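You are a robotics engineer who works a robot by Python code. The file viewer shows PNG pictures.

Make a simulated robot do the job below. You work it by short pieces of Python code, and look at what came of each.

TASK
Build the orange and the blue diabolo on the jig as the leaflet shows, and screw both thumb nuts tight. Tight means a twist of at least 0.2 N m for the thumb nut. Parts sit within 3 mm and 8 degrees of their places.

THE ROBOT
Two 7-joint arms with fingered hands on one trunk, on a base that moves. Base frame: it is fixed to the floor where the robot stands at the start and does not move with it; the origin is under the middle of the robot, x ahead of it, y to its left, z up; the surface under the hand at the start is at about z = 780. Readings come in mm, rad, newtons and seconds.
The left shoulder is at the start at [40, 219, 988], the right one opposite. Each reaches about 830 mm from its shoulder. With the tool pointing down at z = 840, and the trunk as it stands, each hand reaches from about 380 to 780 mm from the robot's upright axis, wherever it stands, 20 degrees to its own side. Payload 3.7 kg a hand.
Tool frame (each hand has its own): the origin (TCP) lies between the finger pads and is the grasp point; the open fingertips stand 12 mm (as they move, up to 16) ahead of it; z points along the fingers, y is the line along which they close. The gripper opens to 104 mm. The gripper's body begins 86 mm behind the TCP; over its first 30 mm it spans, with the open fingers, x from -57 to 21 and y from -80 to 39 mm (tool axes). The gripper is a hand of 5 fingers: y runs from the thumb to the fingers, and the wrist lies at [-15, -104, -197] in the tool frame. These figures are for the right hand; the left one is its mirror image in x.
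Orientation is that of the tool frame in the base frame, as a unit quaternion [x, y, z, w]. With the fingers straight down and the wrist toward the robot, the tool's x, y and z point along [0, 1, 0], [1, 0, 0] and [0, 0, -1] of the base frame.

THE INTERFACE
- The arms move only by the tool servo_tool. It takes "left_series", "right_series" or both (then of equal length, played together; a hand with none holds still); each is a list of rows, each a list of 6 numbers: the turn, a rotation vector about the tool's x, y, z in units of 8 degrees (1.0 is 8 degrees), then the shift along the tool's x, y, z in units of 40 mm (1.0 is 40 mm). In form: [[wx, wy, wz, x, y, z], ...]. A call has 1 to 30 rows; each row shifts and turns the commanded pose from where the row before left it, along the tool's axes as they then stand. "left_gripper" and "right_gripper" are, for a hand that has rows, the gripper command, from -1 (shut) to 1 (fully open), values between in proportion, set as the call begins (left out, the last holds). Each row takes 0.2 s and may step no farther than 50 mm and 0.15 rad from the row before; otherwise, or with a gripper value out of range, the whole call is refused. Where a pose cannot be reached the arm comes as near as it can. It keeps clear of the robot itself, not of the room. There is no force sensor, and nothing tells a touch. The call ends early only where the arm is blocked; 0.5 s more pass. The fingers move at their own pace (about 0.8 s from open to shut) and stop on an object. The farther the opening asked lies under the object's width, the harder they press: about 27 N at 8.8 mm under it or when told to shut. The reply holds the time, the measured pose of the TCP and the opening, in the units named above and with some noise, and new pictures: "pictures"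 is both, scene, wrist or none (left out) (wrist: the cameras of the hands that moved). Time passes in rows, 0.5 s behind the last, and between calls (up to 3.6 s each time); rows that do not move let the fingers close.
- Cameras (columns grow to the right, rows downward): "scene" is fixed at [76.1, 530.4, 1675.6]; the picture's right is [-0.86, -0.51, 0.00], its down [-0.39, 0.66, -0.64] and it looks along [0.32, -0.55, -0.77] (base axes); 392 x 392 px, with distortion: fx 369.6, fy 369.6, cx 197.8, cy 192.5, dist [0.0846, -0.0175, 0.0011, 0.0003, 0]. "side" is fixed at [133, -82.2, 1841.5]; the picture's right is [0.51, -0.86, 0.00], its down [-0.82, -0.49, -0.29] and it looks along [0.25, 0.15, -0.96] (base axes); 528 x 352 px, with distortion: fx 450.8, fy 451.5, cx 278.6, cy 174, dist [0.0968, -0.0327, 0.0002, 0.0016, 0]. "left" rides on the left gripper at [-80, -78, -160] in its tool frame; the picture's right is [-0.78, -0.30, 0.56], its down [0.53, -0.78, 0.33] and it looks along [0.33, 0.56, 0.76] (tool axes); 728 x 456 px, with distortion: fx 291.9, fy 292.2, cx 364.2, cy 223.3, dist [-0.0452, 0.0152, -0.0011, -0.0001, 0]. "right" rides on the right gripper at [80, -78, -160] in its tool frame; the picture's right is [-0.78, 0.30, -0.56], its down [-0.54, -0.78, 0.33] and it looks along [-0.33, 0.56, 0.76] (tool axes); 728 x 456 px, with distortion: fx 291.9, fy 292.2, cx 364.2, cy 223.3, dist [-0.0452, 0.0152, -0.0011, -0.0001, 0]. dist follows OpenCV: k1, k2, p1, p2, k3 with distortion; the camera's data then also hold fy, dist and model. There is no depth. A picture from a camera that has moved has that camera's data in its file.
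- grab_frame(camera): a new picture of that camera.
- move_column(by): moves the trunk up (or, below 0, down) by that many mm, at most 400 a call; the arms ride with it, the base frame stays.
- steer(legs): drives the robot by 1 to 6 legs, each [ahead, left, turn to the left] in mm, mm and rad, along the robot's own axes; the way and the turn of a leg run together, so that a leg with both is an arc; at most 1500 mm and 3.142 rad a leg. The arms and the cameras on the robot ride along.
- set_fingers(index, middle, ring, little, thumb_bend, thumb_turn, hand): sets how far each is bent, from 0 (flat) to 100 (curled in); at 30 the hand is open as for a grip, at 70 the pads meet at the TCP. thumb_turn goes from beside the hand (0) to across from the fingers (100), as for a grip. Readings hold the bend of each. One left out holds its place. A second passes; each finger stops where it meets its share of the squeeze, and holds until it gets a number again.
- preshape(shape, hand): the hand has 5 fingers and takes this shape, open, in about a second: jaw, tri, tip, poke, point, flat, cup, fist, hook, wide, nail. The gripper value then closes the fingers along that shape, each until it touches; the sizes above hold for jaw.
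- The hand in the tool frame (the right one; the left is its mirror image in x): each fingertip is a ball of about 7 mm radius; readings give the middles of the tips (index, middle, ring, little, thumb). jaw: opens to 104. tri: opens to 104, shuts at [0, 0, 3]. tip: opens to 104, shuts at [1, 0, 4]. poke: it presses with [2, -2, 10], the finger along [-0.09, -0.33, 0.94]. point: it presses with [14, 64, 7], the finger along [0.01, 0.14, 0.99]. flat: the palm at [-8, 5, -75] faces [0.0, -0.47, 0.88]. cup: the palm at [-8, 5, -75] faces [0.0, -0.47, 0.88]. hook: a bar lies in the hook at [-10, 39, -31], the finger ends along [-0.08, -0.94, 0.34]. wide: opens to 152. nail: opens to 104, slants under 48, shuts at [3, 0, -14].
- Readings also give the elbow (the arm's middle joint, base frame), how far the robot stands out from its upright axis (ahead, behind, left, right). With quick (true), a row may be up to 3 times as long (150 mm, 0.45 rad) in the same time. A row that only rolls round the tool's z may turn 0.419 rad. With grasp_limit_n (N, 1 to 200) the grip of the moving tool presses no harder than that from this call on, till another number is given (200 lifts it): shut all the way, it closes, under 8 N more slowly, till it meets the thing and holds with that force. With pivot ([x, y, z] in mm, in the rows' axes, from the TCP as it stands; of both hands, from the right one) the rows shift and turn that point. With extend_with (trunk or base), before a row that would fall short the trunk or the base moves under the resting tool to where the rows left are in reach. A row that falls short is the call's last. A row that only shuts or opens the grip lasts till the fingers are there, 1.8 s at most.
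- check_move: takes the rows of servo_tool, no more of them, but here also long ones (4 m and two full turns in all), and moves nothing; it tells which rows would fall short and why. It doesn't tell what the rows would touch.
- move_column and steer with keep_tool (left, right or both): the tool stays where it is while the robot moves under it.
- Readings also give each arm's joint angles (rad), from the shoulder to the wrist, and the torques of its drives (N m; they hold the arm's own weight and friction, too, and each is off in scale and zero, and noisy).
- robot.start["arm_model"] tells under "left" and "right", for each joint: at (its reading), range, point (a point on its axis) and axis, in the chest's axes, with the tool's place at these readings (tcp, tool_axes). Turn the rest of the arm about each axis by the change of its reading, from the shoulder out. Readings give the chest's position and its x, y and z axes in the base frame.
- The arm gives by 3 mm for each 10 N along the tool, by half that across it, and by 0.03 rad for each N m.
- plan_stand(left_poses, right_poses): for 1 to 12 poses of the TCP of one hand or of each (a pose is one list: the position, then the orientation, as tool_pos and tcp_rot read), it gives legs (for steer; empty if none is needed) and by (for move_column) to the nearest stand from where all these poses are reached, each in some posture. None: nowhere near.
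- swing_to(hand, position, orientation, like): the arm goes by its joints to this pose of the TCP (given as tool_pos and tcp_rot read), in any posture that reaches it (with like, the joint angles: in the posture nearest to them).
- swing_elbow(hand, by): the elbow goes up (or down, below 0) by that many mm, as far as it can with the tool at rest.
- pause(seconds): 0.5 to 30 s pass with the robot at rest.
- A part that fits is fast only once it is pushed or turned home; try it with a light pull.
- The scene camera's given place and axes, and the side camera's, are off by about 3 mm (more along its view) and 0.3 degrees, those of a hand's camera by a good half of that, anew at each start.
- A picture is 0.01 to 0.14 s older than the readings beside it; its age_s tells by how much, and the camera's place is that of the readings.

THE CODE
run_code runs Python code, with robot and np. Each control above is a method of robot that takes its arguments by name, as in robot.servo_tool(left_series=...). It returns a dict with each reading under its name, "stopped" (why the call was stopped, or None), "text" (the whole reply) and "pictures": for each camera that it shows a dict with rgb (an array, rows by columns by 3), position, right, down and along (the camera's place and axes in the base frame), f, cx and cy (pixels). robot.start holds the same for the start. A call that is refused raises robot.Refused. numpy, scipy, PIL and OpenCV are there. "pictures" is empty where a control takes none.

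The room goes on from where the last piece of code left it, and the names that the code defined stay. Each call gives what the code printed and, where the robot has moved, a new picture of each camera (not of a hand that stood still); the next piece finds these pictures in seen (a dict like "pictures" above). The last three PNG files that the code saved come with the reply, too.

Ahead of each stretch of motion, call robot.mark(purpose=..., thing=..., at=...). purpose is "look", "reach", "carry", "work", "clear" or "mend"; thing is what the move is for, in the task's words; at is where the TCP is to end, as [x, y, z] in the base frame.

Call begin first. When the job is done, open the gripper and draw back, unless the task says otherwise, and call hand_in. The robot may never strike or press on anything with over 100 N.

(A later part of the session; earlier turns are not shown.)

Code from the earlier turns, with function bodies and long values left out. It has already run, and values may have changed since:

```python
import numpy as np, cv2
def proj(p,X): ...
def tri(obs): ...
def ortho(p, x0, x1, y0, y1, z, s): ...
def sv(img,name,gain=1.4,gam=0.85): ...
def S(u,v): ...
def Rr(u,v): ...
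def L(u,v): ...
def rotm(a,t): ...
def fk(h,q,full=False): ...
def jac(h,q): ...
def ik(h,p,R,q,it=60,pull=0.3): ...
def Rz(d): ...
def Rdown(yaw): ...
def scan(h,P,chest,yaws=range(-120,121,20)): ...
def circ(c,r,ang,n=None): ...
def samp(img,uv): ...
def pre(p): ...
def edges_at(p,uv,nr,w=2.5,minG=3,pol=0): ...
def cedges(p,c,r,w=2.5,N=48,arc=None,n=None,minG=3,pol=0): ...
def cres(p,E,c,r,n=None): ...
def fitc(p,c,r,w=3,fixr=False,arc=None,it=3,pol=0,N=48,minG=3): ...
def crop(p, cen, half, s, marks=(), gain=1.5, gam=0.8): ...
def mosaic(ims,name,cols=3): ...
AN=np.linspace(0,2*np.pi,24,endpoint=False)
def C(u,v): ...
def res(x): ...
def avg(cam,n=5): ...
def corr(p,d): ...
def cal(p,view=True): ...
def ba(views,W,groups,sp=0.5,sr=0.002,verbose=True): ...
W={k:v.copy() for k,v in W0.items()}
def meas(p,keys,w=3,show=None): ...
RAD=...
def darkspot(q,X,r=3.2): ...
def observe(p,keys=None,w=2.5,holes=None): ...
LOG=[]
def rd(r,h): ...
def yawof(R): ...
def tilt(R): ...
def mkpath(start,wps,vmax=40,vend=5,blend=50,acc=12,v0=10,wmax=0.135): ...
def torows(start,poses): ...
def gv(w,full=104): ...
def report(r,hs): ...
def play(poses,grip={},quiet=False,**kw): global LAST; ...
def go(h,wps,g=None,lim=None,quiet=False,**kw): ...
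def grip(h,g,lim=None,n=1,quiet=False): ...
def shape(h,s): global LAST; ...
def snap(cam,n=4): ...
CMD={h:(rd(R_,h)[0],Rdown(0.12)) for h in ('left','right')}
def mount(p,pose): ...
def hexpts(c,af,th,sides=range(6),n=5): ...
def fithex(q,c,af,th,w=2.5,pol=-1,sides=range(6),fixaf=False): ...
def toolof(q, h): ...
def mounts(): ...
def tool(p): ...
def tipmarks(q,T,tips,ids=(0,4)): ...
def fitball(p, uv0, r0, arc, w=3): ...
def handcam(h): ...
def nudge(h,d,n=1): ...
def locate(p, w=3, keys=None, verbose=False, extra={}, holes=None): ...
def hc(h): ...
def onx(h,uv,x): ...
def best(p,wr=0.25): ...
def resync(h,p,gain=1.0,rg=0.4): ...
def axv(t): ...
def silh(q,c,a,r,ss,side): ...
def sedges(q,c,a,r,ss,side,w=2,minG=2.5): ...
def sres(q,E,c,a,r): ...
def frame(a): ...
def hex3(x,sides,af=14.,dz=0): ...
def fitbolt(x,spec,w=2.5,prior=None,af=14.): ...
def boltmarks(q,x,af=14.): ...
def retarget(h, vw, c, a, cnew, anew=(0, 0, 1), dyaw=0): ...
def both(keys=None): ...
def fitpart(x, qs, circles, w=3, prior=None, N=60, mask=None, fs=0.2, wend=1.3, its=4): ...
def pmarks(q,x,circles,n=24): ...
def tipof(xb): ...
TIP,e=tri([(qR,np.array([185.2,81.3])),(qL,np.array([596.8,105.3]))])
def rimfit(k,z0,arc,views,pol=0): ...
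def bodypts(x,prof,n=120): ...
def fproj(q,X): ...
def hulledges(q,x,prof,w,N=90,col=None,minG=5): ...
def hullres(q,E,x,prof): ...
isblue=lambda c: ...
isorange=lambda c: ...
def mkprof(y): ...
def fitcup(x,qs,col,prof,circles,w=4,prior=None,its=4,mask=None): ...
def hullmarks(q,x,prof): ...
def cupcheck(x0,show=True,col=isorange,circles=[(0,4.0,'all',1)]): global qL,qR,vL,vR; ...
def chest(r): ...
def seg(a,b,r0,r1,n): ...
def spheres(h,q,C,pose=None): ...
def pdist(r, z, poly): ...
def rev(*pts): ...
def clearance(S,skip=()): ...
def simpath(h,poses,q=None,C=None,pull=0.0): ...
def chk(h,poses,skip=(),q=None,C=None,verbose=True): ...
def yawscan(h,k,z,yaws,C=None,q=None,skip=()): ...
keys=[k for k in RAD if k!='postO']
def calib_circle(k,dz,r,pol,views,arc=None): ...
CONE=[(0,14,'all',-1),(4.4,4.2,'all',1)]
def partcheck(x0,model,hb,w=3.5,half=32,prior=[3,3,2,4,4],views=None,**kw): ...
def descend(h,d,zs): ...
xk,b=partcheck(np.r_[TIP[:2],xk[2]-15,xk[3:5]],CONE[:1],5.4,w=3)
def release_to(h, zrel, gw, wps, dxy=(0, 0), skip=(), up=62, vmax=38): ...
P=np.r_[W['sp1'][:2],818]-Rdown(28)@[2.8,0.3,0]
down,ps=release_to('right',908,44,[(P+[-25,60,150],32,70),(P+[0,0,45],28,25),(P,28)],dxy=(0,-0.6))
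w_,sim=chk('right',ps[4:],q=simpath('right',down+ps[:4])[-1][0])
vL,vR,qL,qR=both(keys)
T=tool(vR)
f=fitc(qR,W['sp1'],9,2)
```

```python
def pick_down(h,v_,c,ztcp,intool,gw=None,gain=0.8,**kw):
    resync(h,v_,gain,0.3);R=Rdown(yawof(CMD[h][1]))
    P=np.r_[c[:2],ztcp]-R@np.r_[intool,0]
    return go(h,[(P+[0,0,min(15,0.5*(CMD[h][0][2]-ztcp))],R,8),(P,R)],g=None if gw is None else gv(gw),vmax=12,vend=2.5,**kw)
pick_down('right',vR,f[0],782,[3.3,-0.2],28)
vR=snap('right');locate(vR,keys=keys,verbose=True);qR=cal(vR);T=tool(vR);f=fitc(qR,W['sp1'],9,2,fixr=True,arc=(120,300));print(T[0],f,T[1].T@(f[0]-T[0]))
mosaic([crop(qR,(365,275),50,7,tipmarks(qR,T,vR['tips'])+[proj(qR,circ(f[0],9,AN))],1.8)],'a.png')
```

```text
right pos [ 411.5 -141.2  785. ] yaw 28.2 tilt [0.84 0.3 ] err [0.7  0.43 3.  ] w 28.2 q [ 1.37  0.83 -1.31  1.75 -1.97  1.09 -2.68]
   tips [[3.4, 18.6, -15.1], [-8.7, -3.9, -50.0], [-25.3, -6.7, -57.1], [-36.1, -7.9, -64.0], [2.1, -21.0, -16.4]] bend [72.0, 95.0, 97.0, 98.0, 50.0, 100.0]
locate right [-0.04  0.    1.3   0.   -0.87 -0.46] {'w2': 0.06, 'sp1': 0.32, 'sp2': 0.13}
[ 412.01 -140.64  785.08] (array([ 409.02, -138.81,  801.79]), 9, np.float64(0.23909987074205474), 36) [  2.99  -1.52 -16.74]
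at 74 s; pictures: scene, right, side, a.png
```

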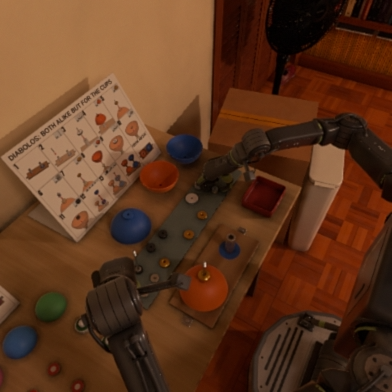

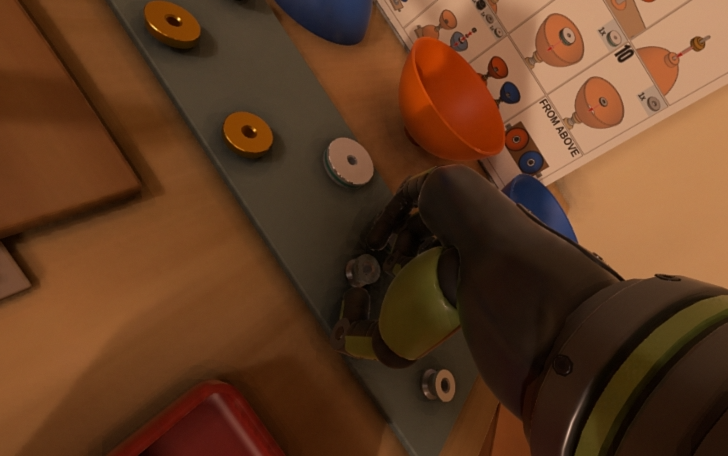

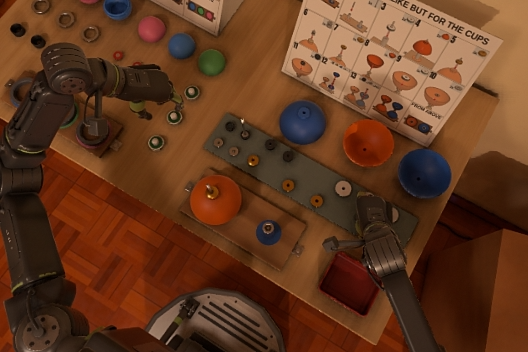

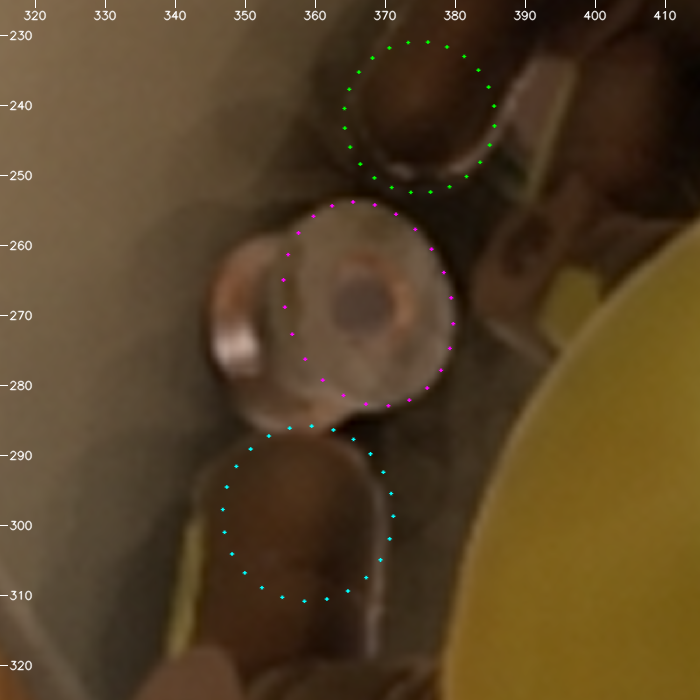

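```python
vL=snap('left');locate(vL,keys=keys);qL=cal(vL);vs=cal(snap('scene',8));vd=cal(snap('side',8))
mosaic([crop(q,proj(q,W['w3']*.5+W['sp1']*.5)[0],h,300/h,[proj(q,circ(W['w3'],19,AN)),proj(q,circ(W['sp1'],9,AN[::2]))],2.6,.7) for q,h in((qL,35),(vs,25),(qR,70))],'a.png')
for l in LOG[-2:]: print(l['right_joint torques'])
```

```text
[15.23, 0.29, 7.32, 0.92, -0.3, -0.77, -0.02]
[11.01, 2.08, 4.6, 0.79, 0.03, 0.08, -0.2]
at 74 s; pictures: a.png
```

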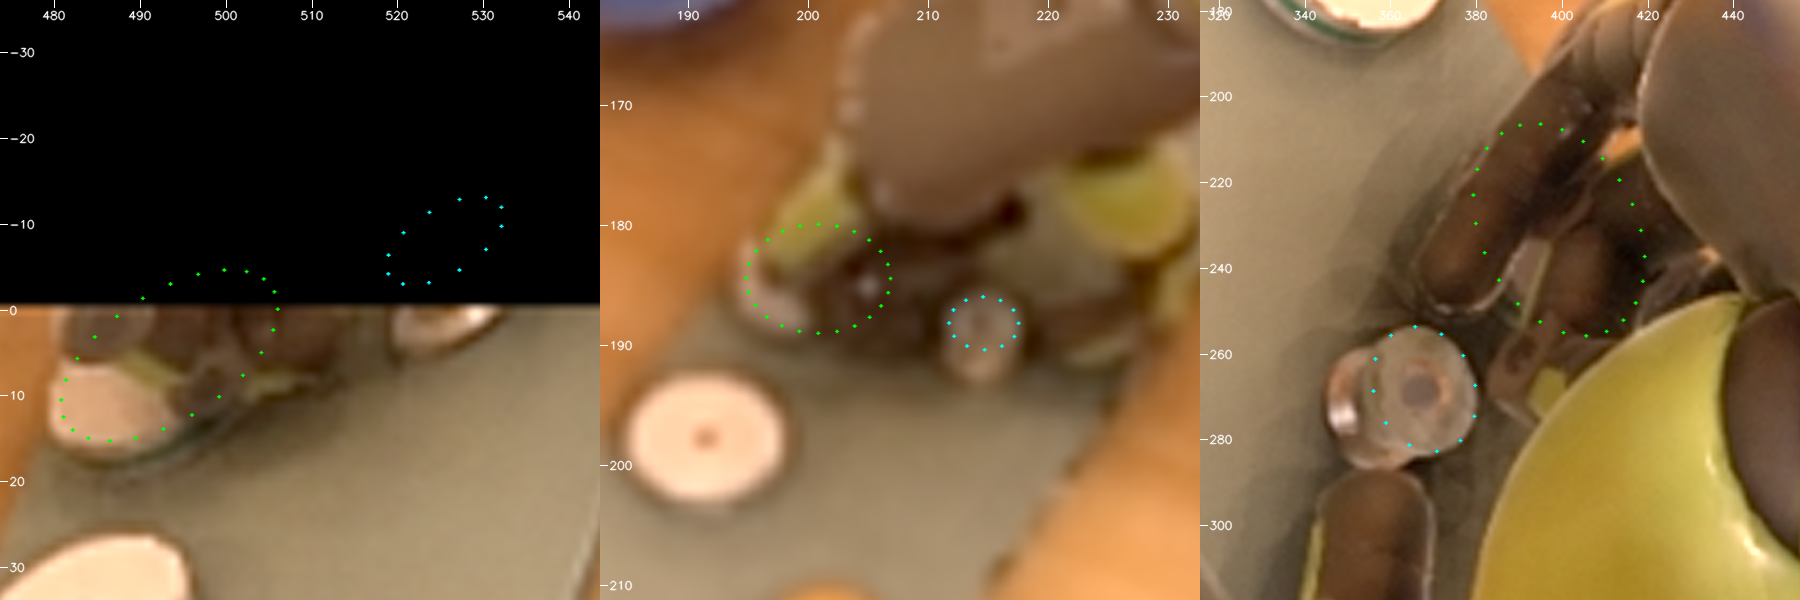

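```python
p0,Rr_=CMD['right'];p1=p0+[0,0,1.5]
play({'right':[(p1,Rr_)]*5},{'right':-1},grasp_limit_n=7)
vg=snap('right');locate(vg,keys=[k for k in keys if k not in('sp1','w3')]);qg=cal(vg)
robot.mark(purpose='carry',thing='spacer onto the orange bolt',at=[272,170,915])
play({'right':[(p1+[0,0,z],Rr_) for z in (5,13,21,29)]})
del RAD['sp1'];keys=[k for k in RAD if k!='postO']
vR=snap('right');locate(vR,keys=[k for k in keys if k!='w3']);qR=cal(vR)
mosaic([crop(qg,(365,275),45,6.66,[],2.2),crop(qR,(365,265),45,6.66,[proj(qR,circ(W['w3'],19,AN))],2.2)],'a.png')
```

```text
right pos [ 410.  -140.8  785.3] yaw 28.2 tilt [0.79 0.2 ] err [-0.8   0.83  1.8 ] w 13.7 q [ 1.36  0.83 -1.32  1.75 -1.97  1.09 -2.68]
   tips [[3.6, 13.3, -15.0], [-9.1, -3.9, -51.1], [-25.2, -7.0, -59.0], [-35.8, -8.6, -66.3], [3.8, -15.0, -15.9]] bend [74.0, 95.0, 98.0, 99.0, 50.0, 100.0]
right pos [ 410.3 -143.   810.1] yaw 27.7 tilt [-0.06 -0.1 ] err [-0.5  -1.37 -2.4 ] w 13.8 q [ 1.42  0.82 -1.29  1.74 -1.92  1.16 -2.69]
   tips [[3.2, 13.0, -14.8], [-8.7, -3.8, -55.5], [-24.9, -5.6, -61.8], [-36.5, -7.0, -66.7], [3.8, -15.0, -15.9]] bend [74.0, 98.0, 99.0, 100.0, 50.0, 100.0]
at 77 s; pictures: scene, right, side, a.png
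```

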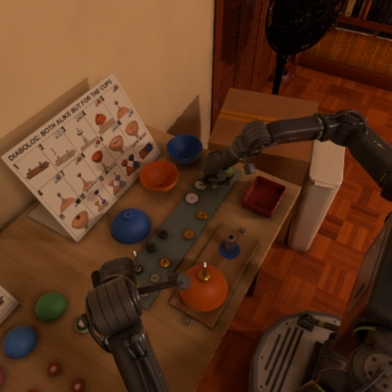

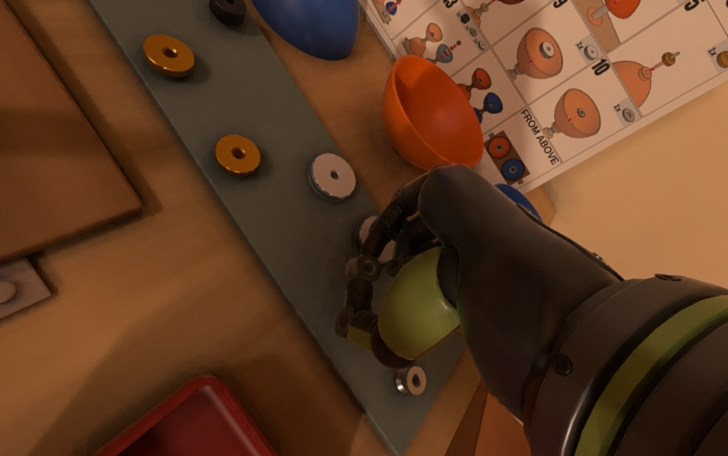

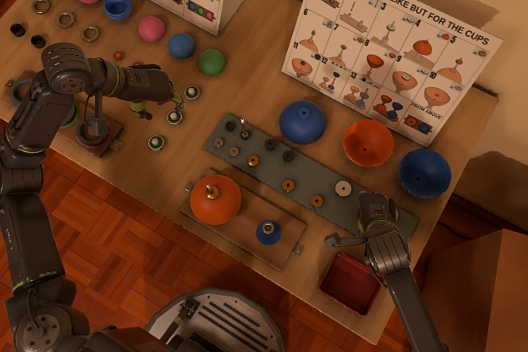

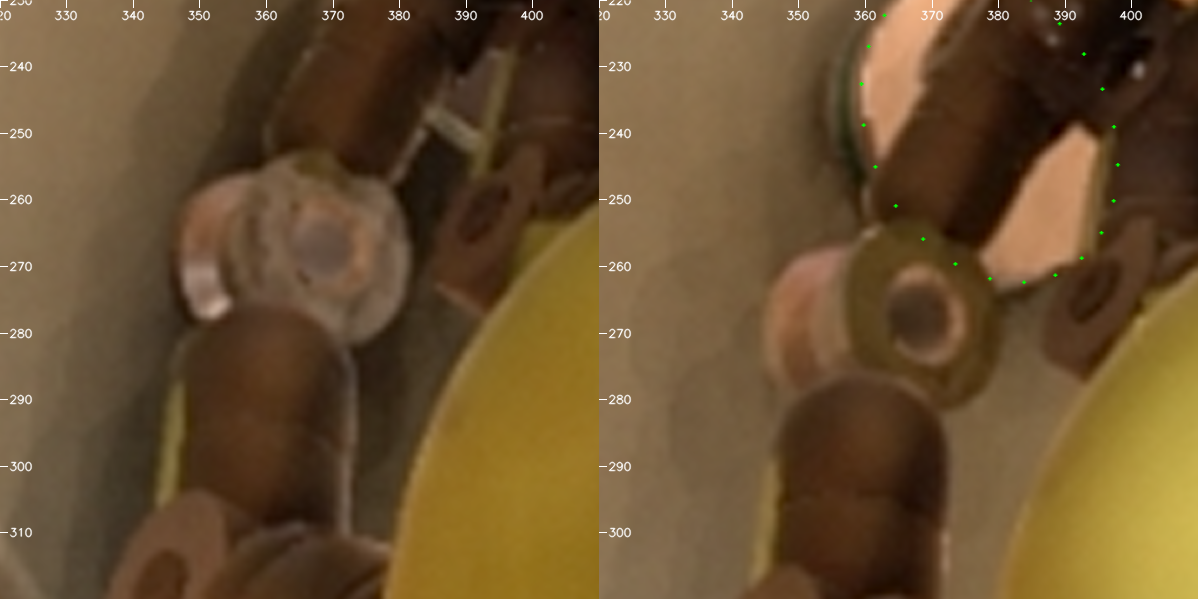

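```python
SPACER=[(0,9,'far',0),(-14,9,'near',0),(0,4.2,'all',0)]
T=tool(vR);c=T[0]+T[1]@[3.5,-0.8,-16.3]
xk,info=fitpart(np.r_[c,0,0],[qR],SPACER,w=2,prior=(np.r_[c,0,0],[2,2,.5,4,4]));print(xk,info,T[1].T@(xk[:3]-T[0]))
resync('right',vR,0.5,0.0)
def carry(h,v_,c,a,dst,dyaw,zover,via=None,skip=(),vmax=38):
    p1,R1=retarget(h,v_,c,a,dst,dyaw=dyaw);p0,R0_=CMD[h]
    d=p1[:2]-p0[:2];d/=np.linalg.norm(d)
    wps=(via if via is not None else [(np.r_[p0[:2]+d*25,zover],R0_,80)])+[(np.r_[p1[:2],zover],R1,max(8,(zover-p1[2])*0.6)),(p1,R1)]
    ps=mkpath(CMD[h],wps,vmax=vmax,vend=3);w_,sim=chk(h,ps,skip);return ps,w_
ps,w_=carry('right',vR,xk[:3]-[0,0,14],np.array([0,0,1.]),TIP+[0,0,5],4,980)
assert min(v[0] for v in w_.values())>12
play({'right':ps})
vL,vR,qL,qR=both(keys)
xk,b=partcheck(np.r_[TIP+[0,0,19],0,0],SPACER,14,w=4,half=28)
```

```text
[ 410.24 -139.32  827.07    1.82   -0.56] [(0, 0, 9, 14, 0.11, 0.17), (0, -14, 9, 10, 0.01, 0.06), (0, 0, 4.2, 22, -0.17, 0.18)] [  2.23   0.06 -16.4 ]
right rows 16 ikerr 0.0 margin 0.30 {'O': (33, 15, 43), 'blUp': (63, 0, 41), 'orUp': (80, 0, 43), 'table': (92, 0, 8)}
right pos [275.4 170.9 947.4] yaw 31.9 tilt [-0.09  0.31] err [ 2.05  2.13 -1.71] w 13.8 q [ 1.83  0.01 -1.31  1.64 -1.87  1.5  -2.06]
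   tips [[3.2, 13.0, -14.8], [-8.7, -3.8, -55.5], [-24.9, -5.6, -61.8], [-36.5, -7.0, -66.7], [3.8, -15.0, -15.9]] bend [74.0, 98.0, 99.0, 100.0, 50.0, 100.0]
[275.28 167.15 959.15  -0.29   3.15] [(0, 0, 9, 10, -0.02, 0.54), (0, -14, 9, 9, 0.13, 0.22), (0, 0, 4.2, 10, 0.22, 0.51), (1, 0, 9, 14, 0.3, 0.43), (1, -14, 9, 11, 0.21, 0.21), (1, 0, 4.2, 18, -0.05, 0.29)] 
bottom [275.35 166.38 945.17] tip [272.45 170.87 945.59] off [ 2.9  -4.48 -0.42]
at 81 s; pictures: scene, right, side, a.png
```

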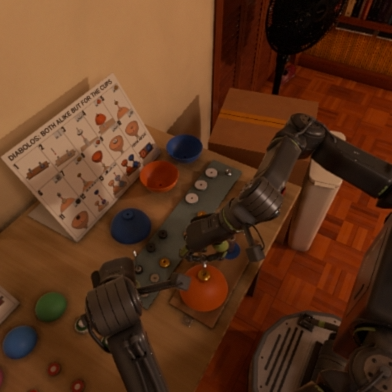

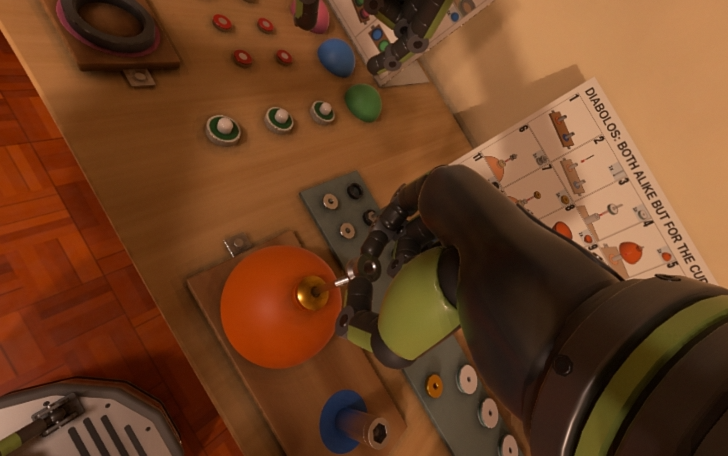

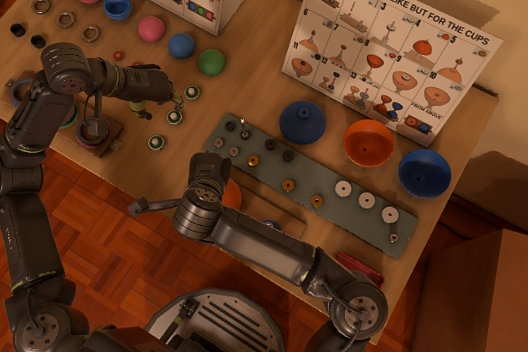

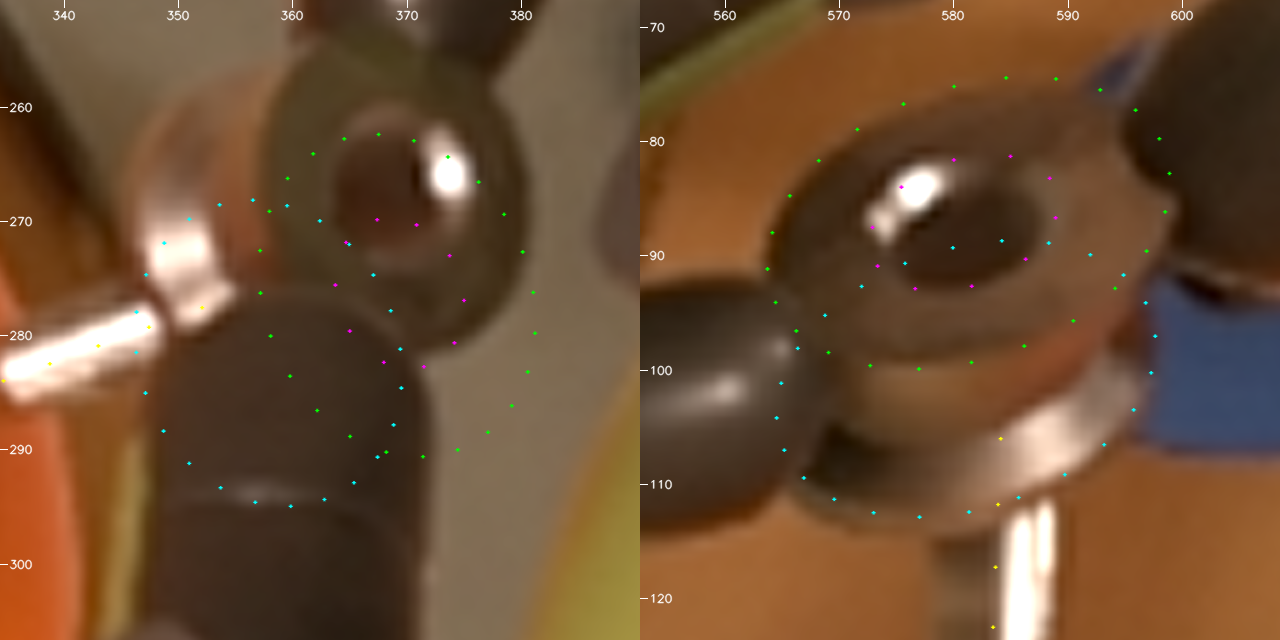

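```python
X,e=tri([(qR,np.array([369.,267.])),(qL,np.array([580.8,87.2]))]);T=tool(vR);print(X,e,T[1].T@(X-T[0]))
xk,b=partcheck(np.r_[X,0,0],SPACER,14,w=1.8,half=28,prior=[1,1,1,4,4])
```

```text
[273.97 172.89 965.69] [0.32 0.02 0.18 0.26] [  2.59  -0.66 -17.34]
[273.91 172.52 965.56  -1.04  -2.39] [(0, 0, 9, 16, 0.4, 0.44), (0, -14, 9, 7, 0.02, 0.48), (0, 0, 4.2, 21, -0.13, 0.3), (1, 0, 9, 14, -0.04, 0.11), (1, -14, 9, 10, 0.07, 0.2), (1, 0, 4.2, 16, -0.14, 0.32)] 
bottom [274.16 173.11 951.57] tip [272.45 170.87 945.59] off [1.71 2.24 5.98]
at 81 s; pictures: a.png
```

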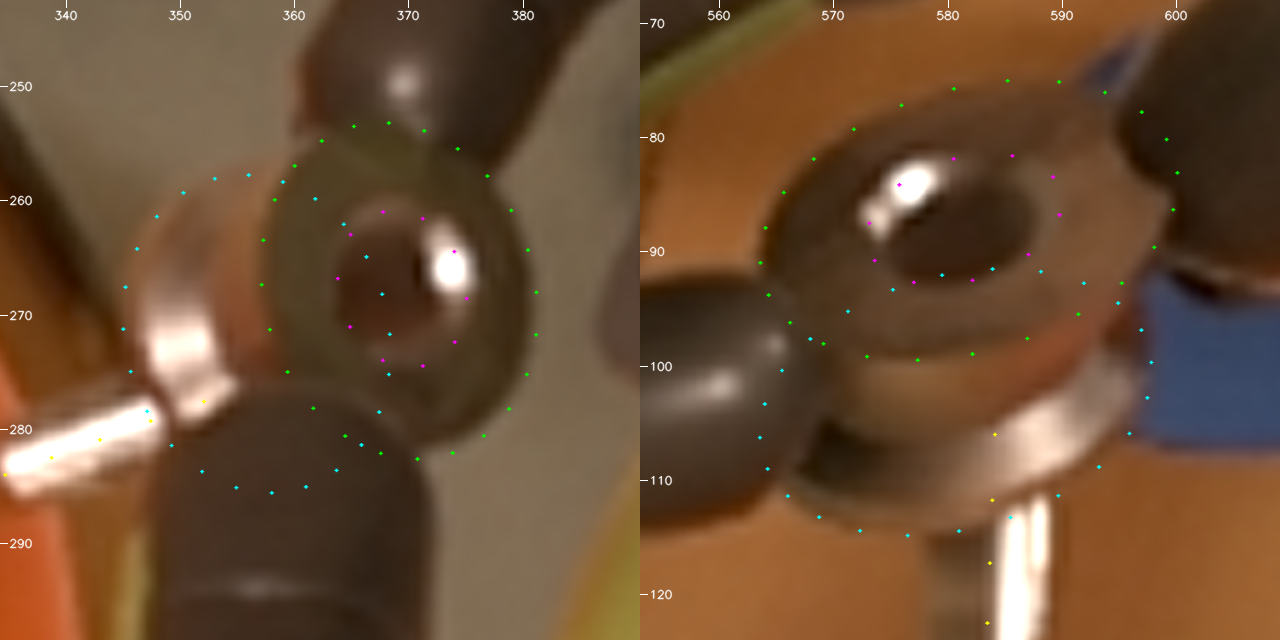

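```python
def inhand(v_,xk):
    T=tool(v_);return T[1].T@(xk[:3]-T[0]),T[1].T@axv(xk[3:5])
def fromhand(v_,H):
    T=tool(v_);a=T[1]@H[1];return np.r_[T[0]+T[1]@H[0],np.degrees(np.arctan(a[:2]/a[2]))]
H=inhand(vR,xk)
descend('right',-0.9*(b-TIP)[:2],(1.5,3.2))
vL,vR,qL,qR=both(keys)
xk,b=partcheck(fromhand(vR,H),SPACER,14,w=1.8,half=28,prior=[1,1,1,3,3])
off=(b-TIP)
if np.linalg.norm(off[:2])<1.5 and off[2]>0.5:
    descend('right',-0.8*off[:2],(1,3,5.5,8.5,12,16,20))
    vL,vR,qL,qR=both(keys)
    xk,b=partcheck(fromhand(vR,H),SPACER[:2],14,w=1.8,half=28,prior=[1,1,1,3,3])
```

```text
right pos [273.4 166.2 946.5] yaw 31.9 tilt [-0.09  0.31] err [ 1.59 -0.56  0.59] w 13.8 q [ 1.82  0.03 -1.32  1.66 -1.87  1.5  -2.05]
   tips [[3.2, 13.0, -14.8], [-8.7, -3.8, -55.5], [-24.9, -5.6, -61.8], [-36.5, -7.0, -66.7], [3.8, -15.0, -15.9]] bend [74.0, 98.0, 99.0, 100.0, 50.0, 100.0]
[272.38 168.27 963.82  -0.94  -2.81] [(0, 0, 9, 17, 0.39, 0.49), (0, -14, 9, 8, -0.09, 0.2), (0, 0, 4.2, 21, -0.11, 0.3), (1, 0, 9, 15, -0.0, 0.11), (1, -14, 9, 8, 0.06, 0.15), (1, 0, 4.2, 18, -0.28, 0.37)] 
bottom [272.61 168.95 949.83] tip [272.45 170.87 945.59] off [ 0.16 -1.91  4.25]
at 83 s; pictures: scene, right, side, a.png
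```

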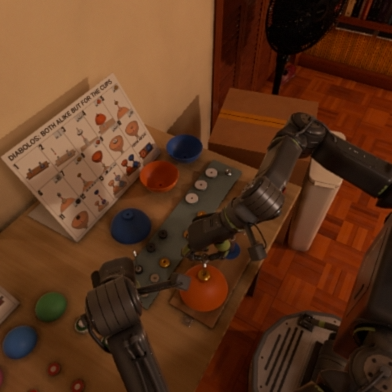

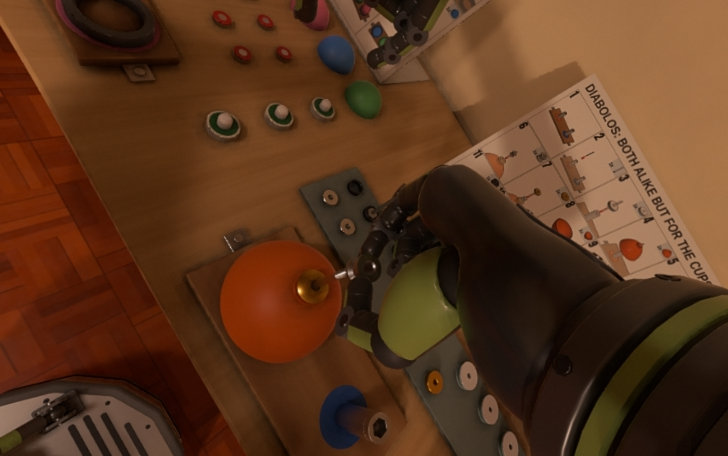

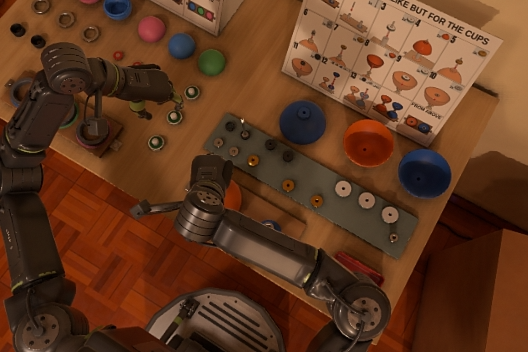

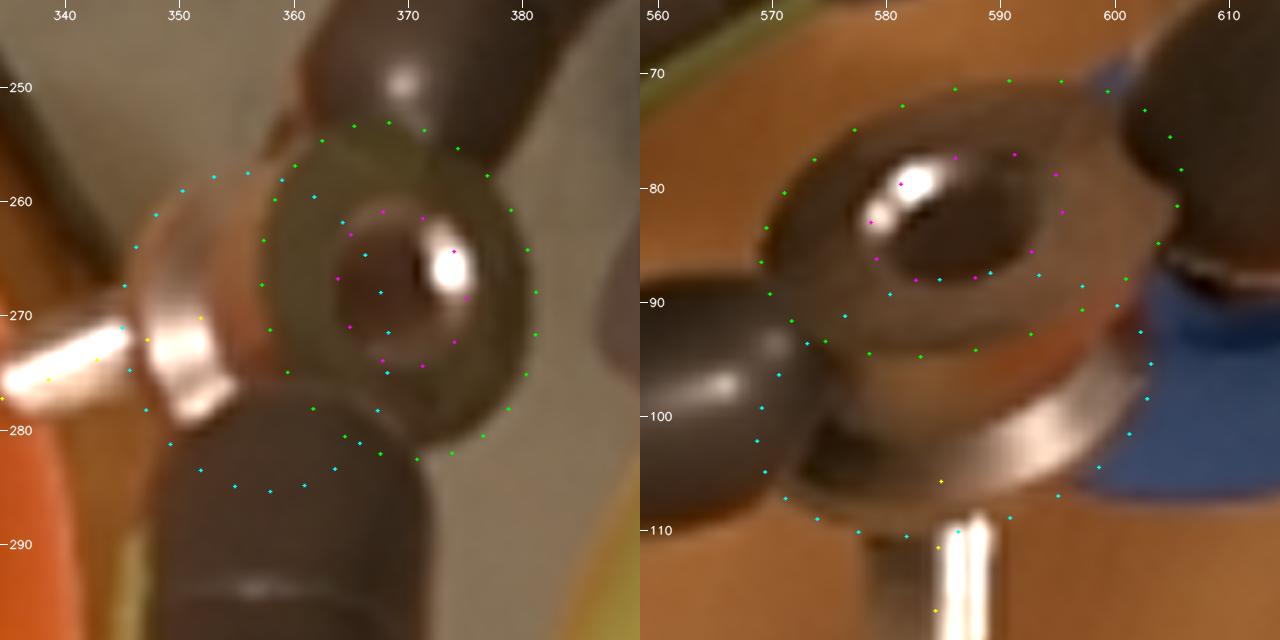

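```python
# keep an exact chain of the commanded rows, to study the arm's errors
CH={h:np.eye(4) for h in CMD};CHLOG={h:[] for h in CMD}
def T4(p,R):
    M=np.eye(4);M[:3,:3]=R;M[:3,3]=p;return M
_play=play
def play(poses,grip={},quiet=False,**kw):
    before={h:T4(*CMD[h]) for h in poses}
    r=_play(poses,grip,quiet,**kw)
    for h in poses:
        D=np.linalg.inv(before[h])@T4(*CMD[h]);CH[h]=CH[h]@D
        CHLOG[h].append(dict(ch=CH[h].copy(),pose=rd(r,h),t=r['time_s'],n=len(poses[h]),d=np.linalg.norm(D[:3,3]),q=np.array(r[h+'_joint angles']),tq=np.array(r[h+'_joint torques'])))
    return r
descend('right',[-0.1,1.7],(0.7,2.5,5,8,11.5,15.5,20))
vL,vR,qL,qR=both(keys)
xk,b=partcheck(fromhand(vR,H),SPACER[:2],14,w=1.8,half=28,prior=[1,1,1,3,3])
```

```text
right pos [273.2 167.6 925.5] yaw 31.9 tilt [0.07 0.36] err [ 1.49 -0.86 -0.41] w 13.8 q [ 1.79  0.03 -1.35  1.69 -1.91  1.48 -2.02]
   tips [[3.2, 13.0, -14.8], [-8.7, -3.8, -55.5], [-24.9, -5.6, -61.8], [-36.5, -7.0, -66.7], [3.8, -15.0, -15.9]] bend [74.0, 98.0, 99.0, 100.0, 50.0, 100.0]
[271.39 169.69 942.49  -1.63  -1.97] [(0, 0, 9, 14, 0.11, 0.11), (0, -14, 9, 6, 0.06, 0.15), (1, 0, 9, 14, -0.08, 0.09), (1, -14, 9, 9, 0.03, 0.1)] 
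bottom [271.78 170.17 928.5 ] tip [272.45 170.87 945.59] off [ -0.66  -0.7  -17.09]
at 84 s; pictures: scene, right, side, a.png
```

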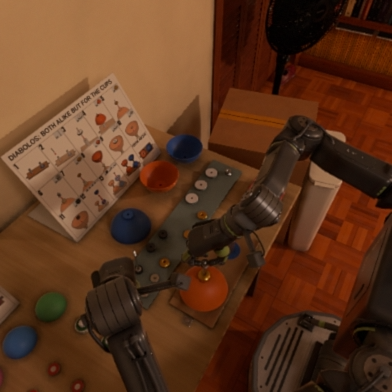

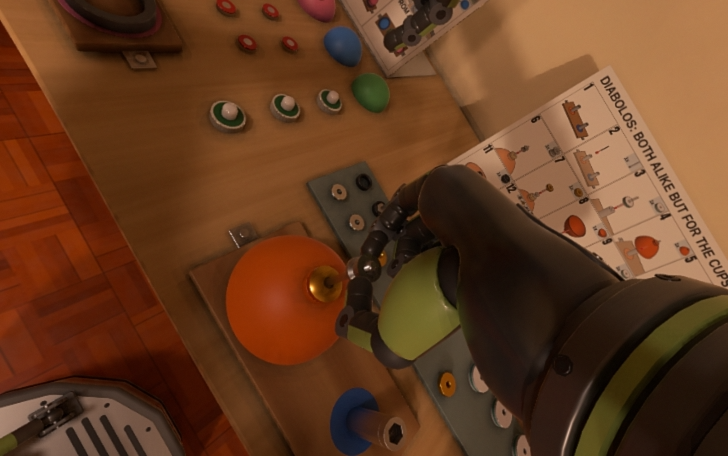

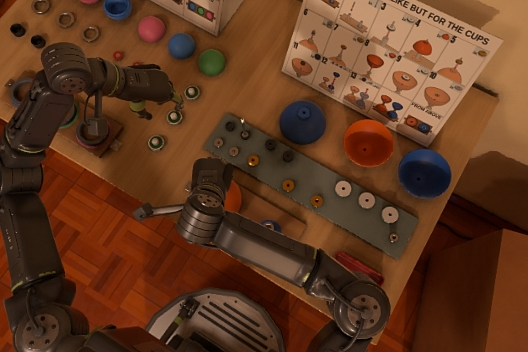

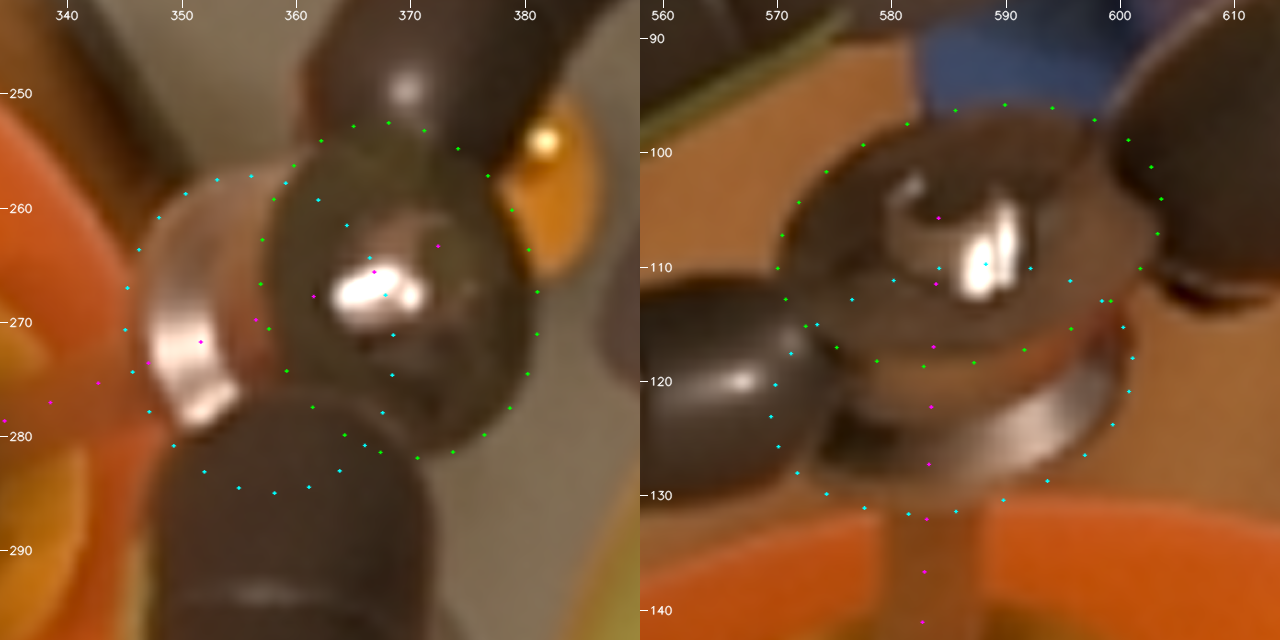

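```python
def release_and_reach(h,zrel,gw,P,yaw,thing,nextthing,nextat,dxy=(0,0),mid=None,up=62,minclear=12,skip=(),gw2=None):
    p0=CMD[h][0];d=P[:2]-p0[:2];L=np.linalg.norm(d);d/=L
    wps=(mid if mid is not None else [(np.r_[P[:2]-d*min(30,L*.2),zrel+up],yaw,70)])+[(P+[0,0,40],yaw,20),(P,yaw)]
    down,ps=release_to(h,zrel,gw,wps,dxy,up=up)
    w_,sim=chk(h,ps[4:],skip,q=simpath(h,down+ps[:4])[-1][0])
    assert min(v[0] for v in w_.values())>minclear and max(s[1] for s in sim)<3
    if down: play({h:down},quiet=True)
    robot.mark(purpose='clear',thing=thing,at=[float(a) for a in ps[4][0].round()])
    if gw2 is None:
        # the mark changes without a stop in the motion only between calls; keep one flowing call
        robot.mark(purpose='reach',thing=nextthing,at=[float(a) for a in nextat])
        return play({h:ps},{h:gv(gw)})
def seeR(k,r_,arc=None):
    global vL,vR,qL,qR
    vL,vR,qL,qR=both(keys);T=tool(vR);f=fitc(qR,W[k],r_,2.5,arc=arc);print(list(vR['obs']),T[0],f,T[1].T@(f[0]-T[0]));return f
P=np.r_[W['cf1'][:2],815]-Rdown(6)@[2.6,0,0]
release_and_reach('right',909,40,P,6,'spacer on the bolt','flat-topped brass cone for the orange diabolo',[393,42,782],dxy=(0.5,0.5))
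f=seeR('cf1',14);T=tool(vR)
mosaic([crop(qL,proj(qL,np.r_[TIP[:2],910])[0],45,8,[proj(qL,TIP),proj(qL,circ(W['bossO']+[0,0,9.7+14],9,AN))],1.4),crop(qR,(355,275),60,6,tipmarks(qR,T,vR['tips'])+[proj(qR,circ(f[0],14,AN))],1.8)],'a.png')
```

```text
right rows 11 ikerr 0.0 margin 0.44 {'B': (43, 10, 40), 'O': (44, 10, 44), 'arm': (92,), 'orUp': (96, 10, 41)}
right pos [392.4  41.1 813.8] yaw 5.8 tilt [0.08 0.09] err [-0.91 -0.98 -1.2 ] w 40.9 q [ 1.6   0.28 -1.54  1.65 -2.16  1.42 -1.84]
   tips [[0.4, 27.4, -14.8], [-8.9, -4.5, -47.1], [-24.8, -7.0, -55.5], [-36.1, -8.1, -62.3], [0.4, -27.9, -15.0]] bend [65.0, 93.0, 95.0, 96.0, 43.0, 100.0]
['cd1', 'nut1', 'nut2'] [393.27  41.41 815.02] (array([392.93,  44.58, 797.33]), np.float64(14.049622004896255), np.float64(0.21991369786197382), 48) [ 3.14 -0.02 17.7 ]
at 89 s; pictures: scene, right, side, a.png
```

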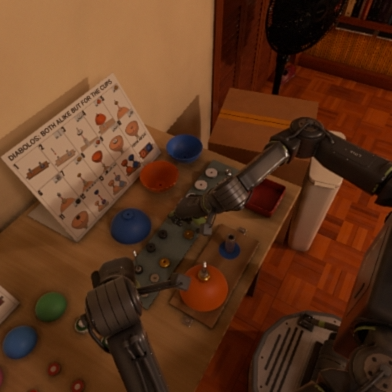

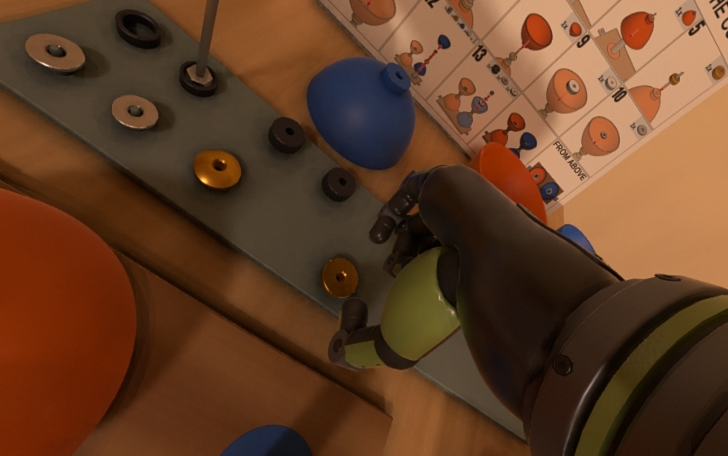

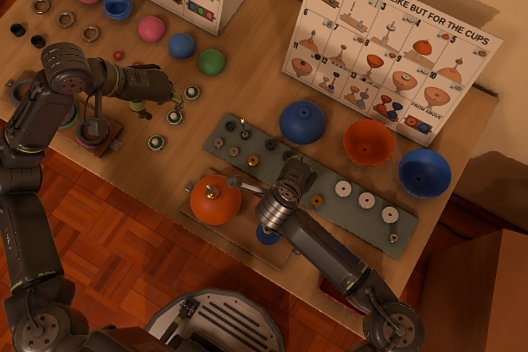

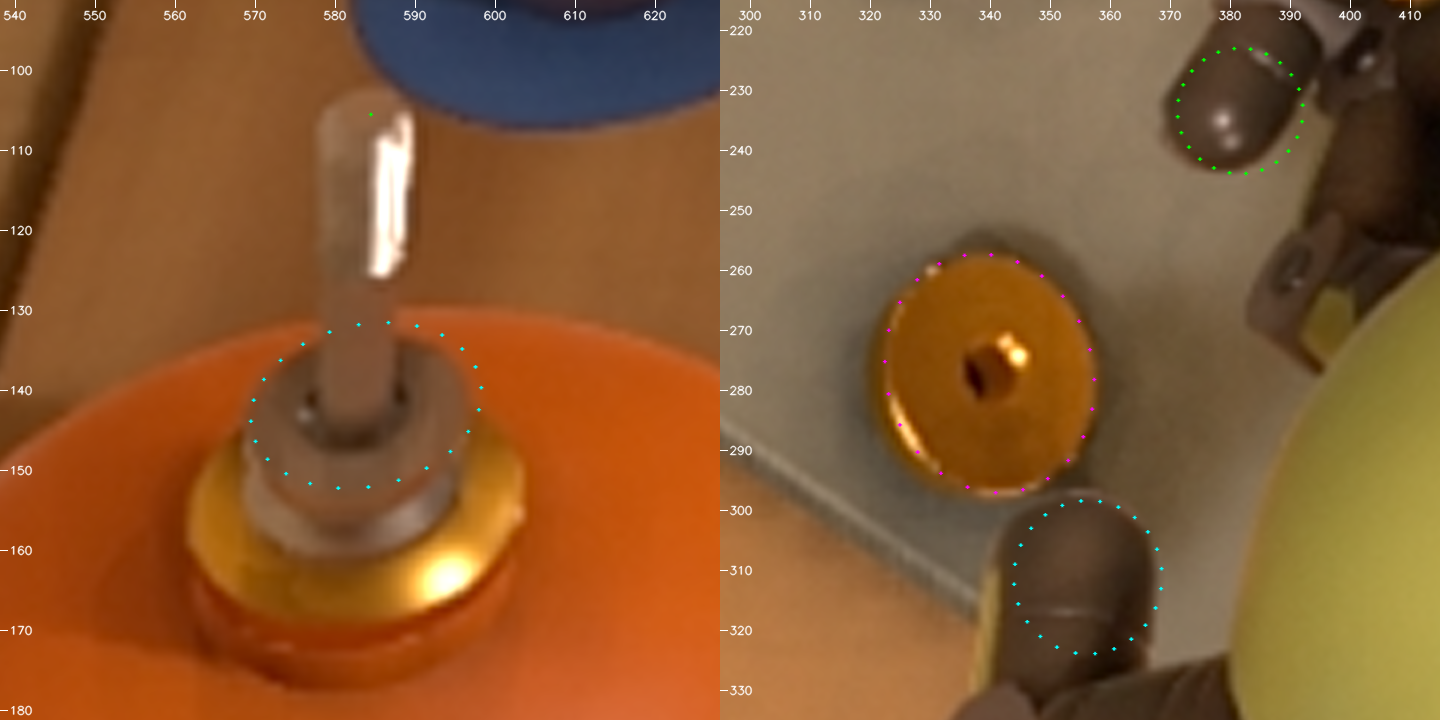

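```python
pick_down('right',vR,f[0],781.8,[2.6,-0.2],36)
vR=snap('right');locate(vR,keys=keys,verbose=True);qR=cal(vR);T=tool(vR);f=fitc(qR,W['cf1'],14,2.5,fixr=True);ct=T[1].T@(f[0]-T[0]);print(T[0],f,ct)
im0=crop(qR,(365,275),45,6.66,[proj(qR,circ(f[0],14,AN))],1.8)
def close_lift(h,d_tool,lim,thing,at,n=5,lift=(5,13,21,29)):
    p0,R=CMD[h];p1=p0+R@np.array(d_tool,float)
    play({h:[(p1,R)]*n},{h:-1},grasp_limit_n=lim)
    vg=snap(h)
    robot.mark(purpose='carry',thing=thing,at=at)
    play({h:[(p1+[0,0,z],R) for z in lift]})
    return vg
d=np.r_[0.7*(ct[:2]-[2.6,-0.2]),np.clip(ct[2]+15.8,-1.5,1.5)*0.6];print(d)
assert np.linalg.norm(d)<3
vg=close_lift('right',d,5,'flat-topped brass cone onto the orange bolt',[272,170,915])
del RAD['cf1'];keys=[k for k in RAD if k!='postO']
vL,vR,qL,qR=both(keys)
mosaic([im0,crop(cal(vg),(365,275),45,6.66,[],1.8),crop(qR,(365,275),45,6.66,[],1.8)],'a.png')
```

```text
right pos [393.6  41.1 781.3] yaw 5.8 tilt [-0.09  0.08] err [ 0.2  -0.91 -0.5 ] w 36.6 q [ 1.55  0.28 -1.58  1.65 -2.22  1.37 -1.81]
   tips [[1.7, 25.9, -14.4], [-8.9, -4.5, -47.1], [-24.8, -7.0, -55.5], [-36.1, -8.1, -62.3], [0.4, -26.3, -15.0]] bend [68.0, 93.0, 95.0, 96.0, 45.0, 100.0]
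locate right [-0.14 -0.5   0.11  1.95 -0.3  -0.56] {'cd1': 0.1, 'nut1': 0.1, 'nut2': 0.25}
[394.01  42.46 782.36] (array([393.07,  44.02, 797.33]), 14, np.float64(0.4558133175661667), 44) [  1.68  -0.79 -14.96]
[-0.65 -0.41  0.5 ]
right pos [393.3  41.4 782.3] yaw 5.8 tilt [0.08 0.09] err [0.24 0.08 1.  ] w 21.5 q [ 1.55  0.28 -1.58  1.65 -2.22  1.38 -1.81]
   tips [[3.0, 17.4, -12.7], [-9.1, -3.2, -56.2], [-25.3, -6.5, -64.0], [-35.7, -6.7, -68.0], [2.0, -20.7, -14.6]] bend [72.0, 99.0, 100.0, 100.0, 50.0, 100.0]
right pos [393.5  40.3 810.9] yaw 5.8 tilt [0.08 0.09] err [ 0.44 -1.02  0.6 ] w 21.2 q [ 1.6   0.28 -1.55  1.65 -2.16  1.41 -1.83]
   tips [[3.0, 17.4, -12.7], [-8.6, -2.4, -57.3], [-25.2, -4.8, -64.1], [-36.7, -5.8, -69.7], [2.0, -20.7, -14.6]] bend [72.0, 99.0, 100.0, 100.0, 50.0, 100.0]
at 94 s; pictures: scene, right, side, a.png
```

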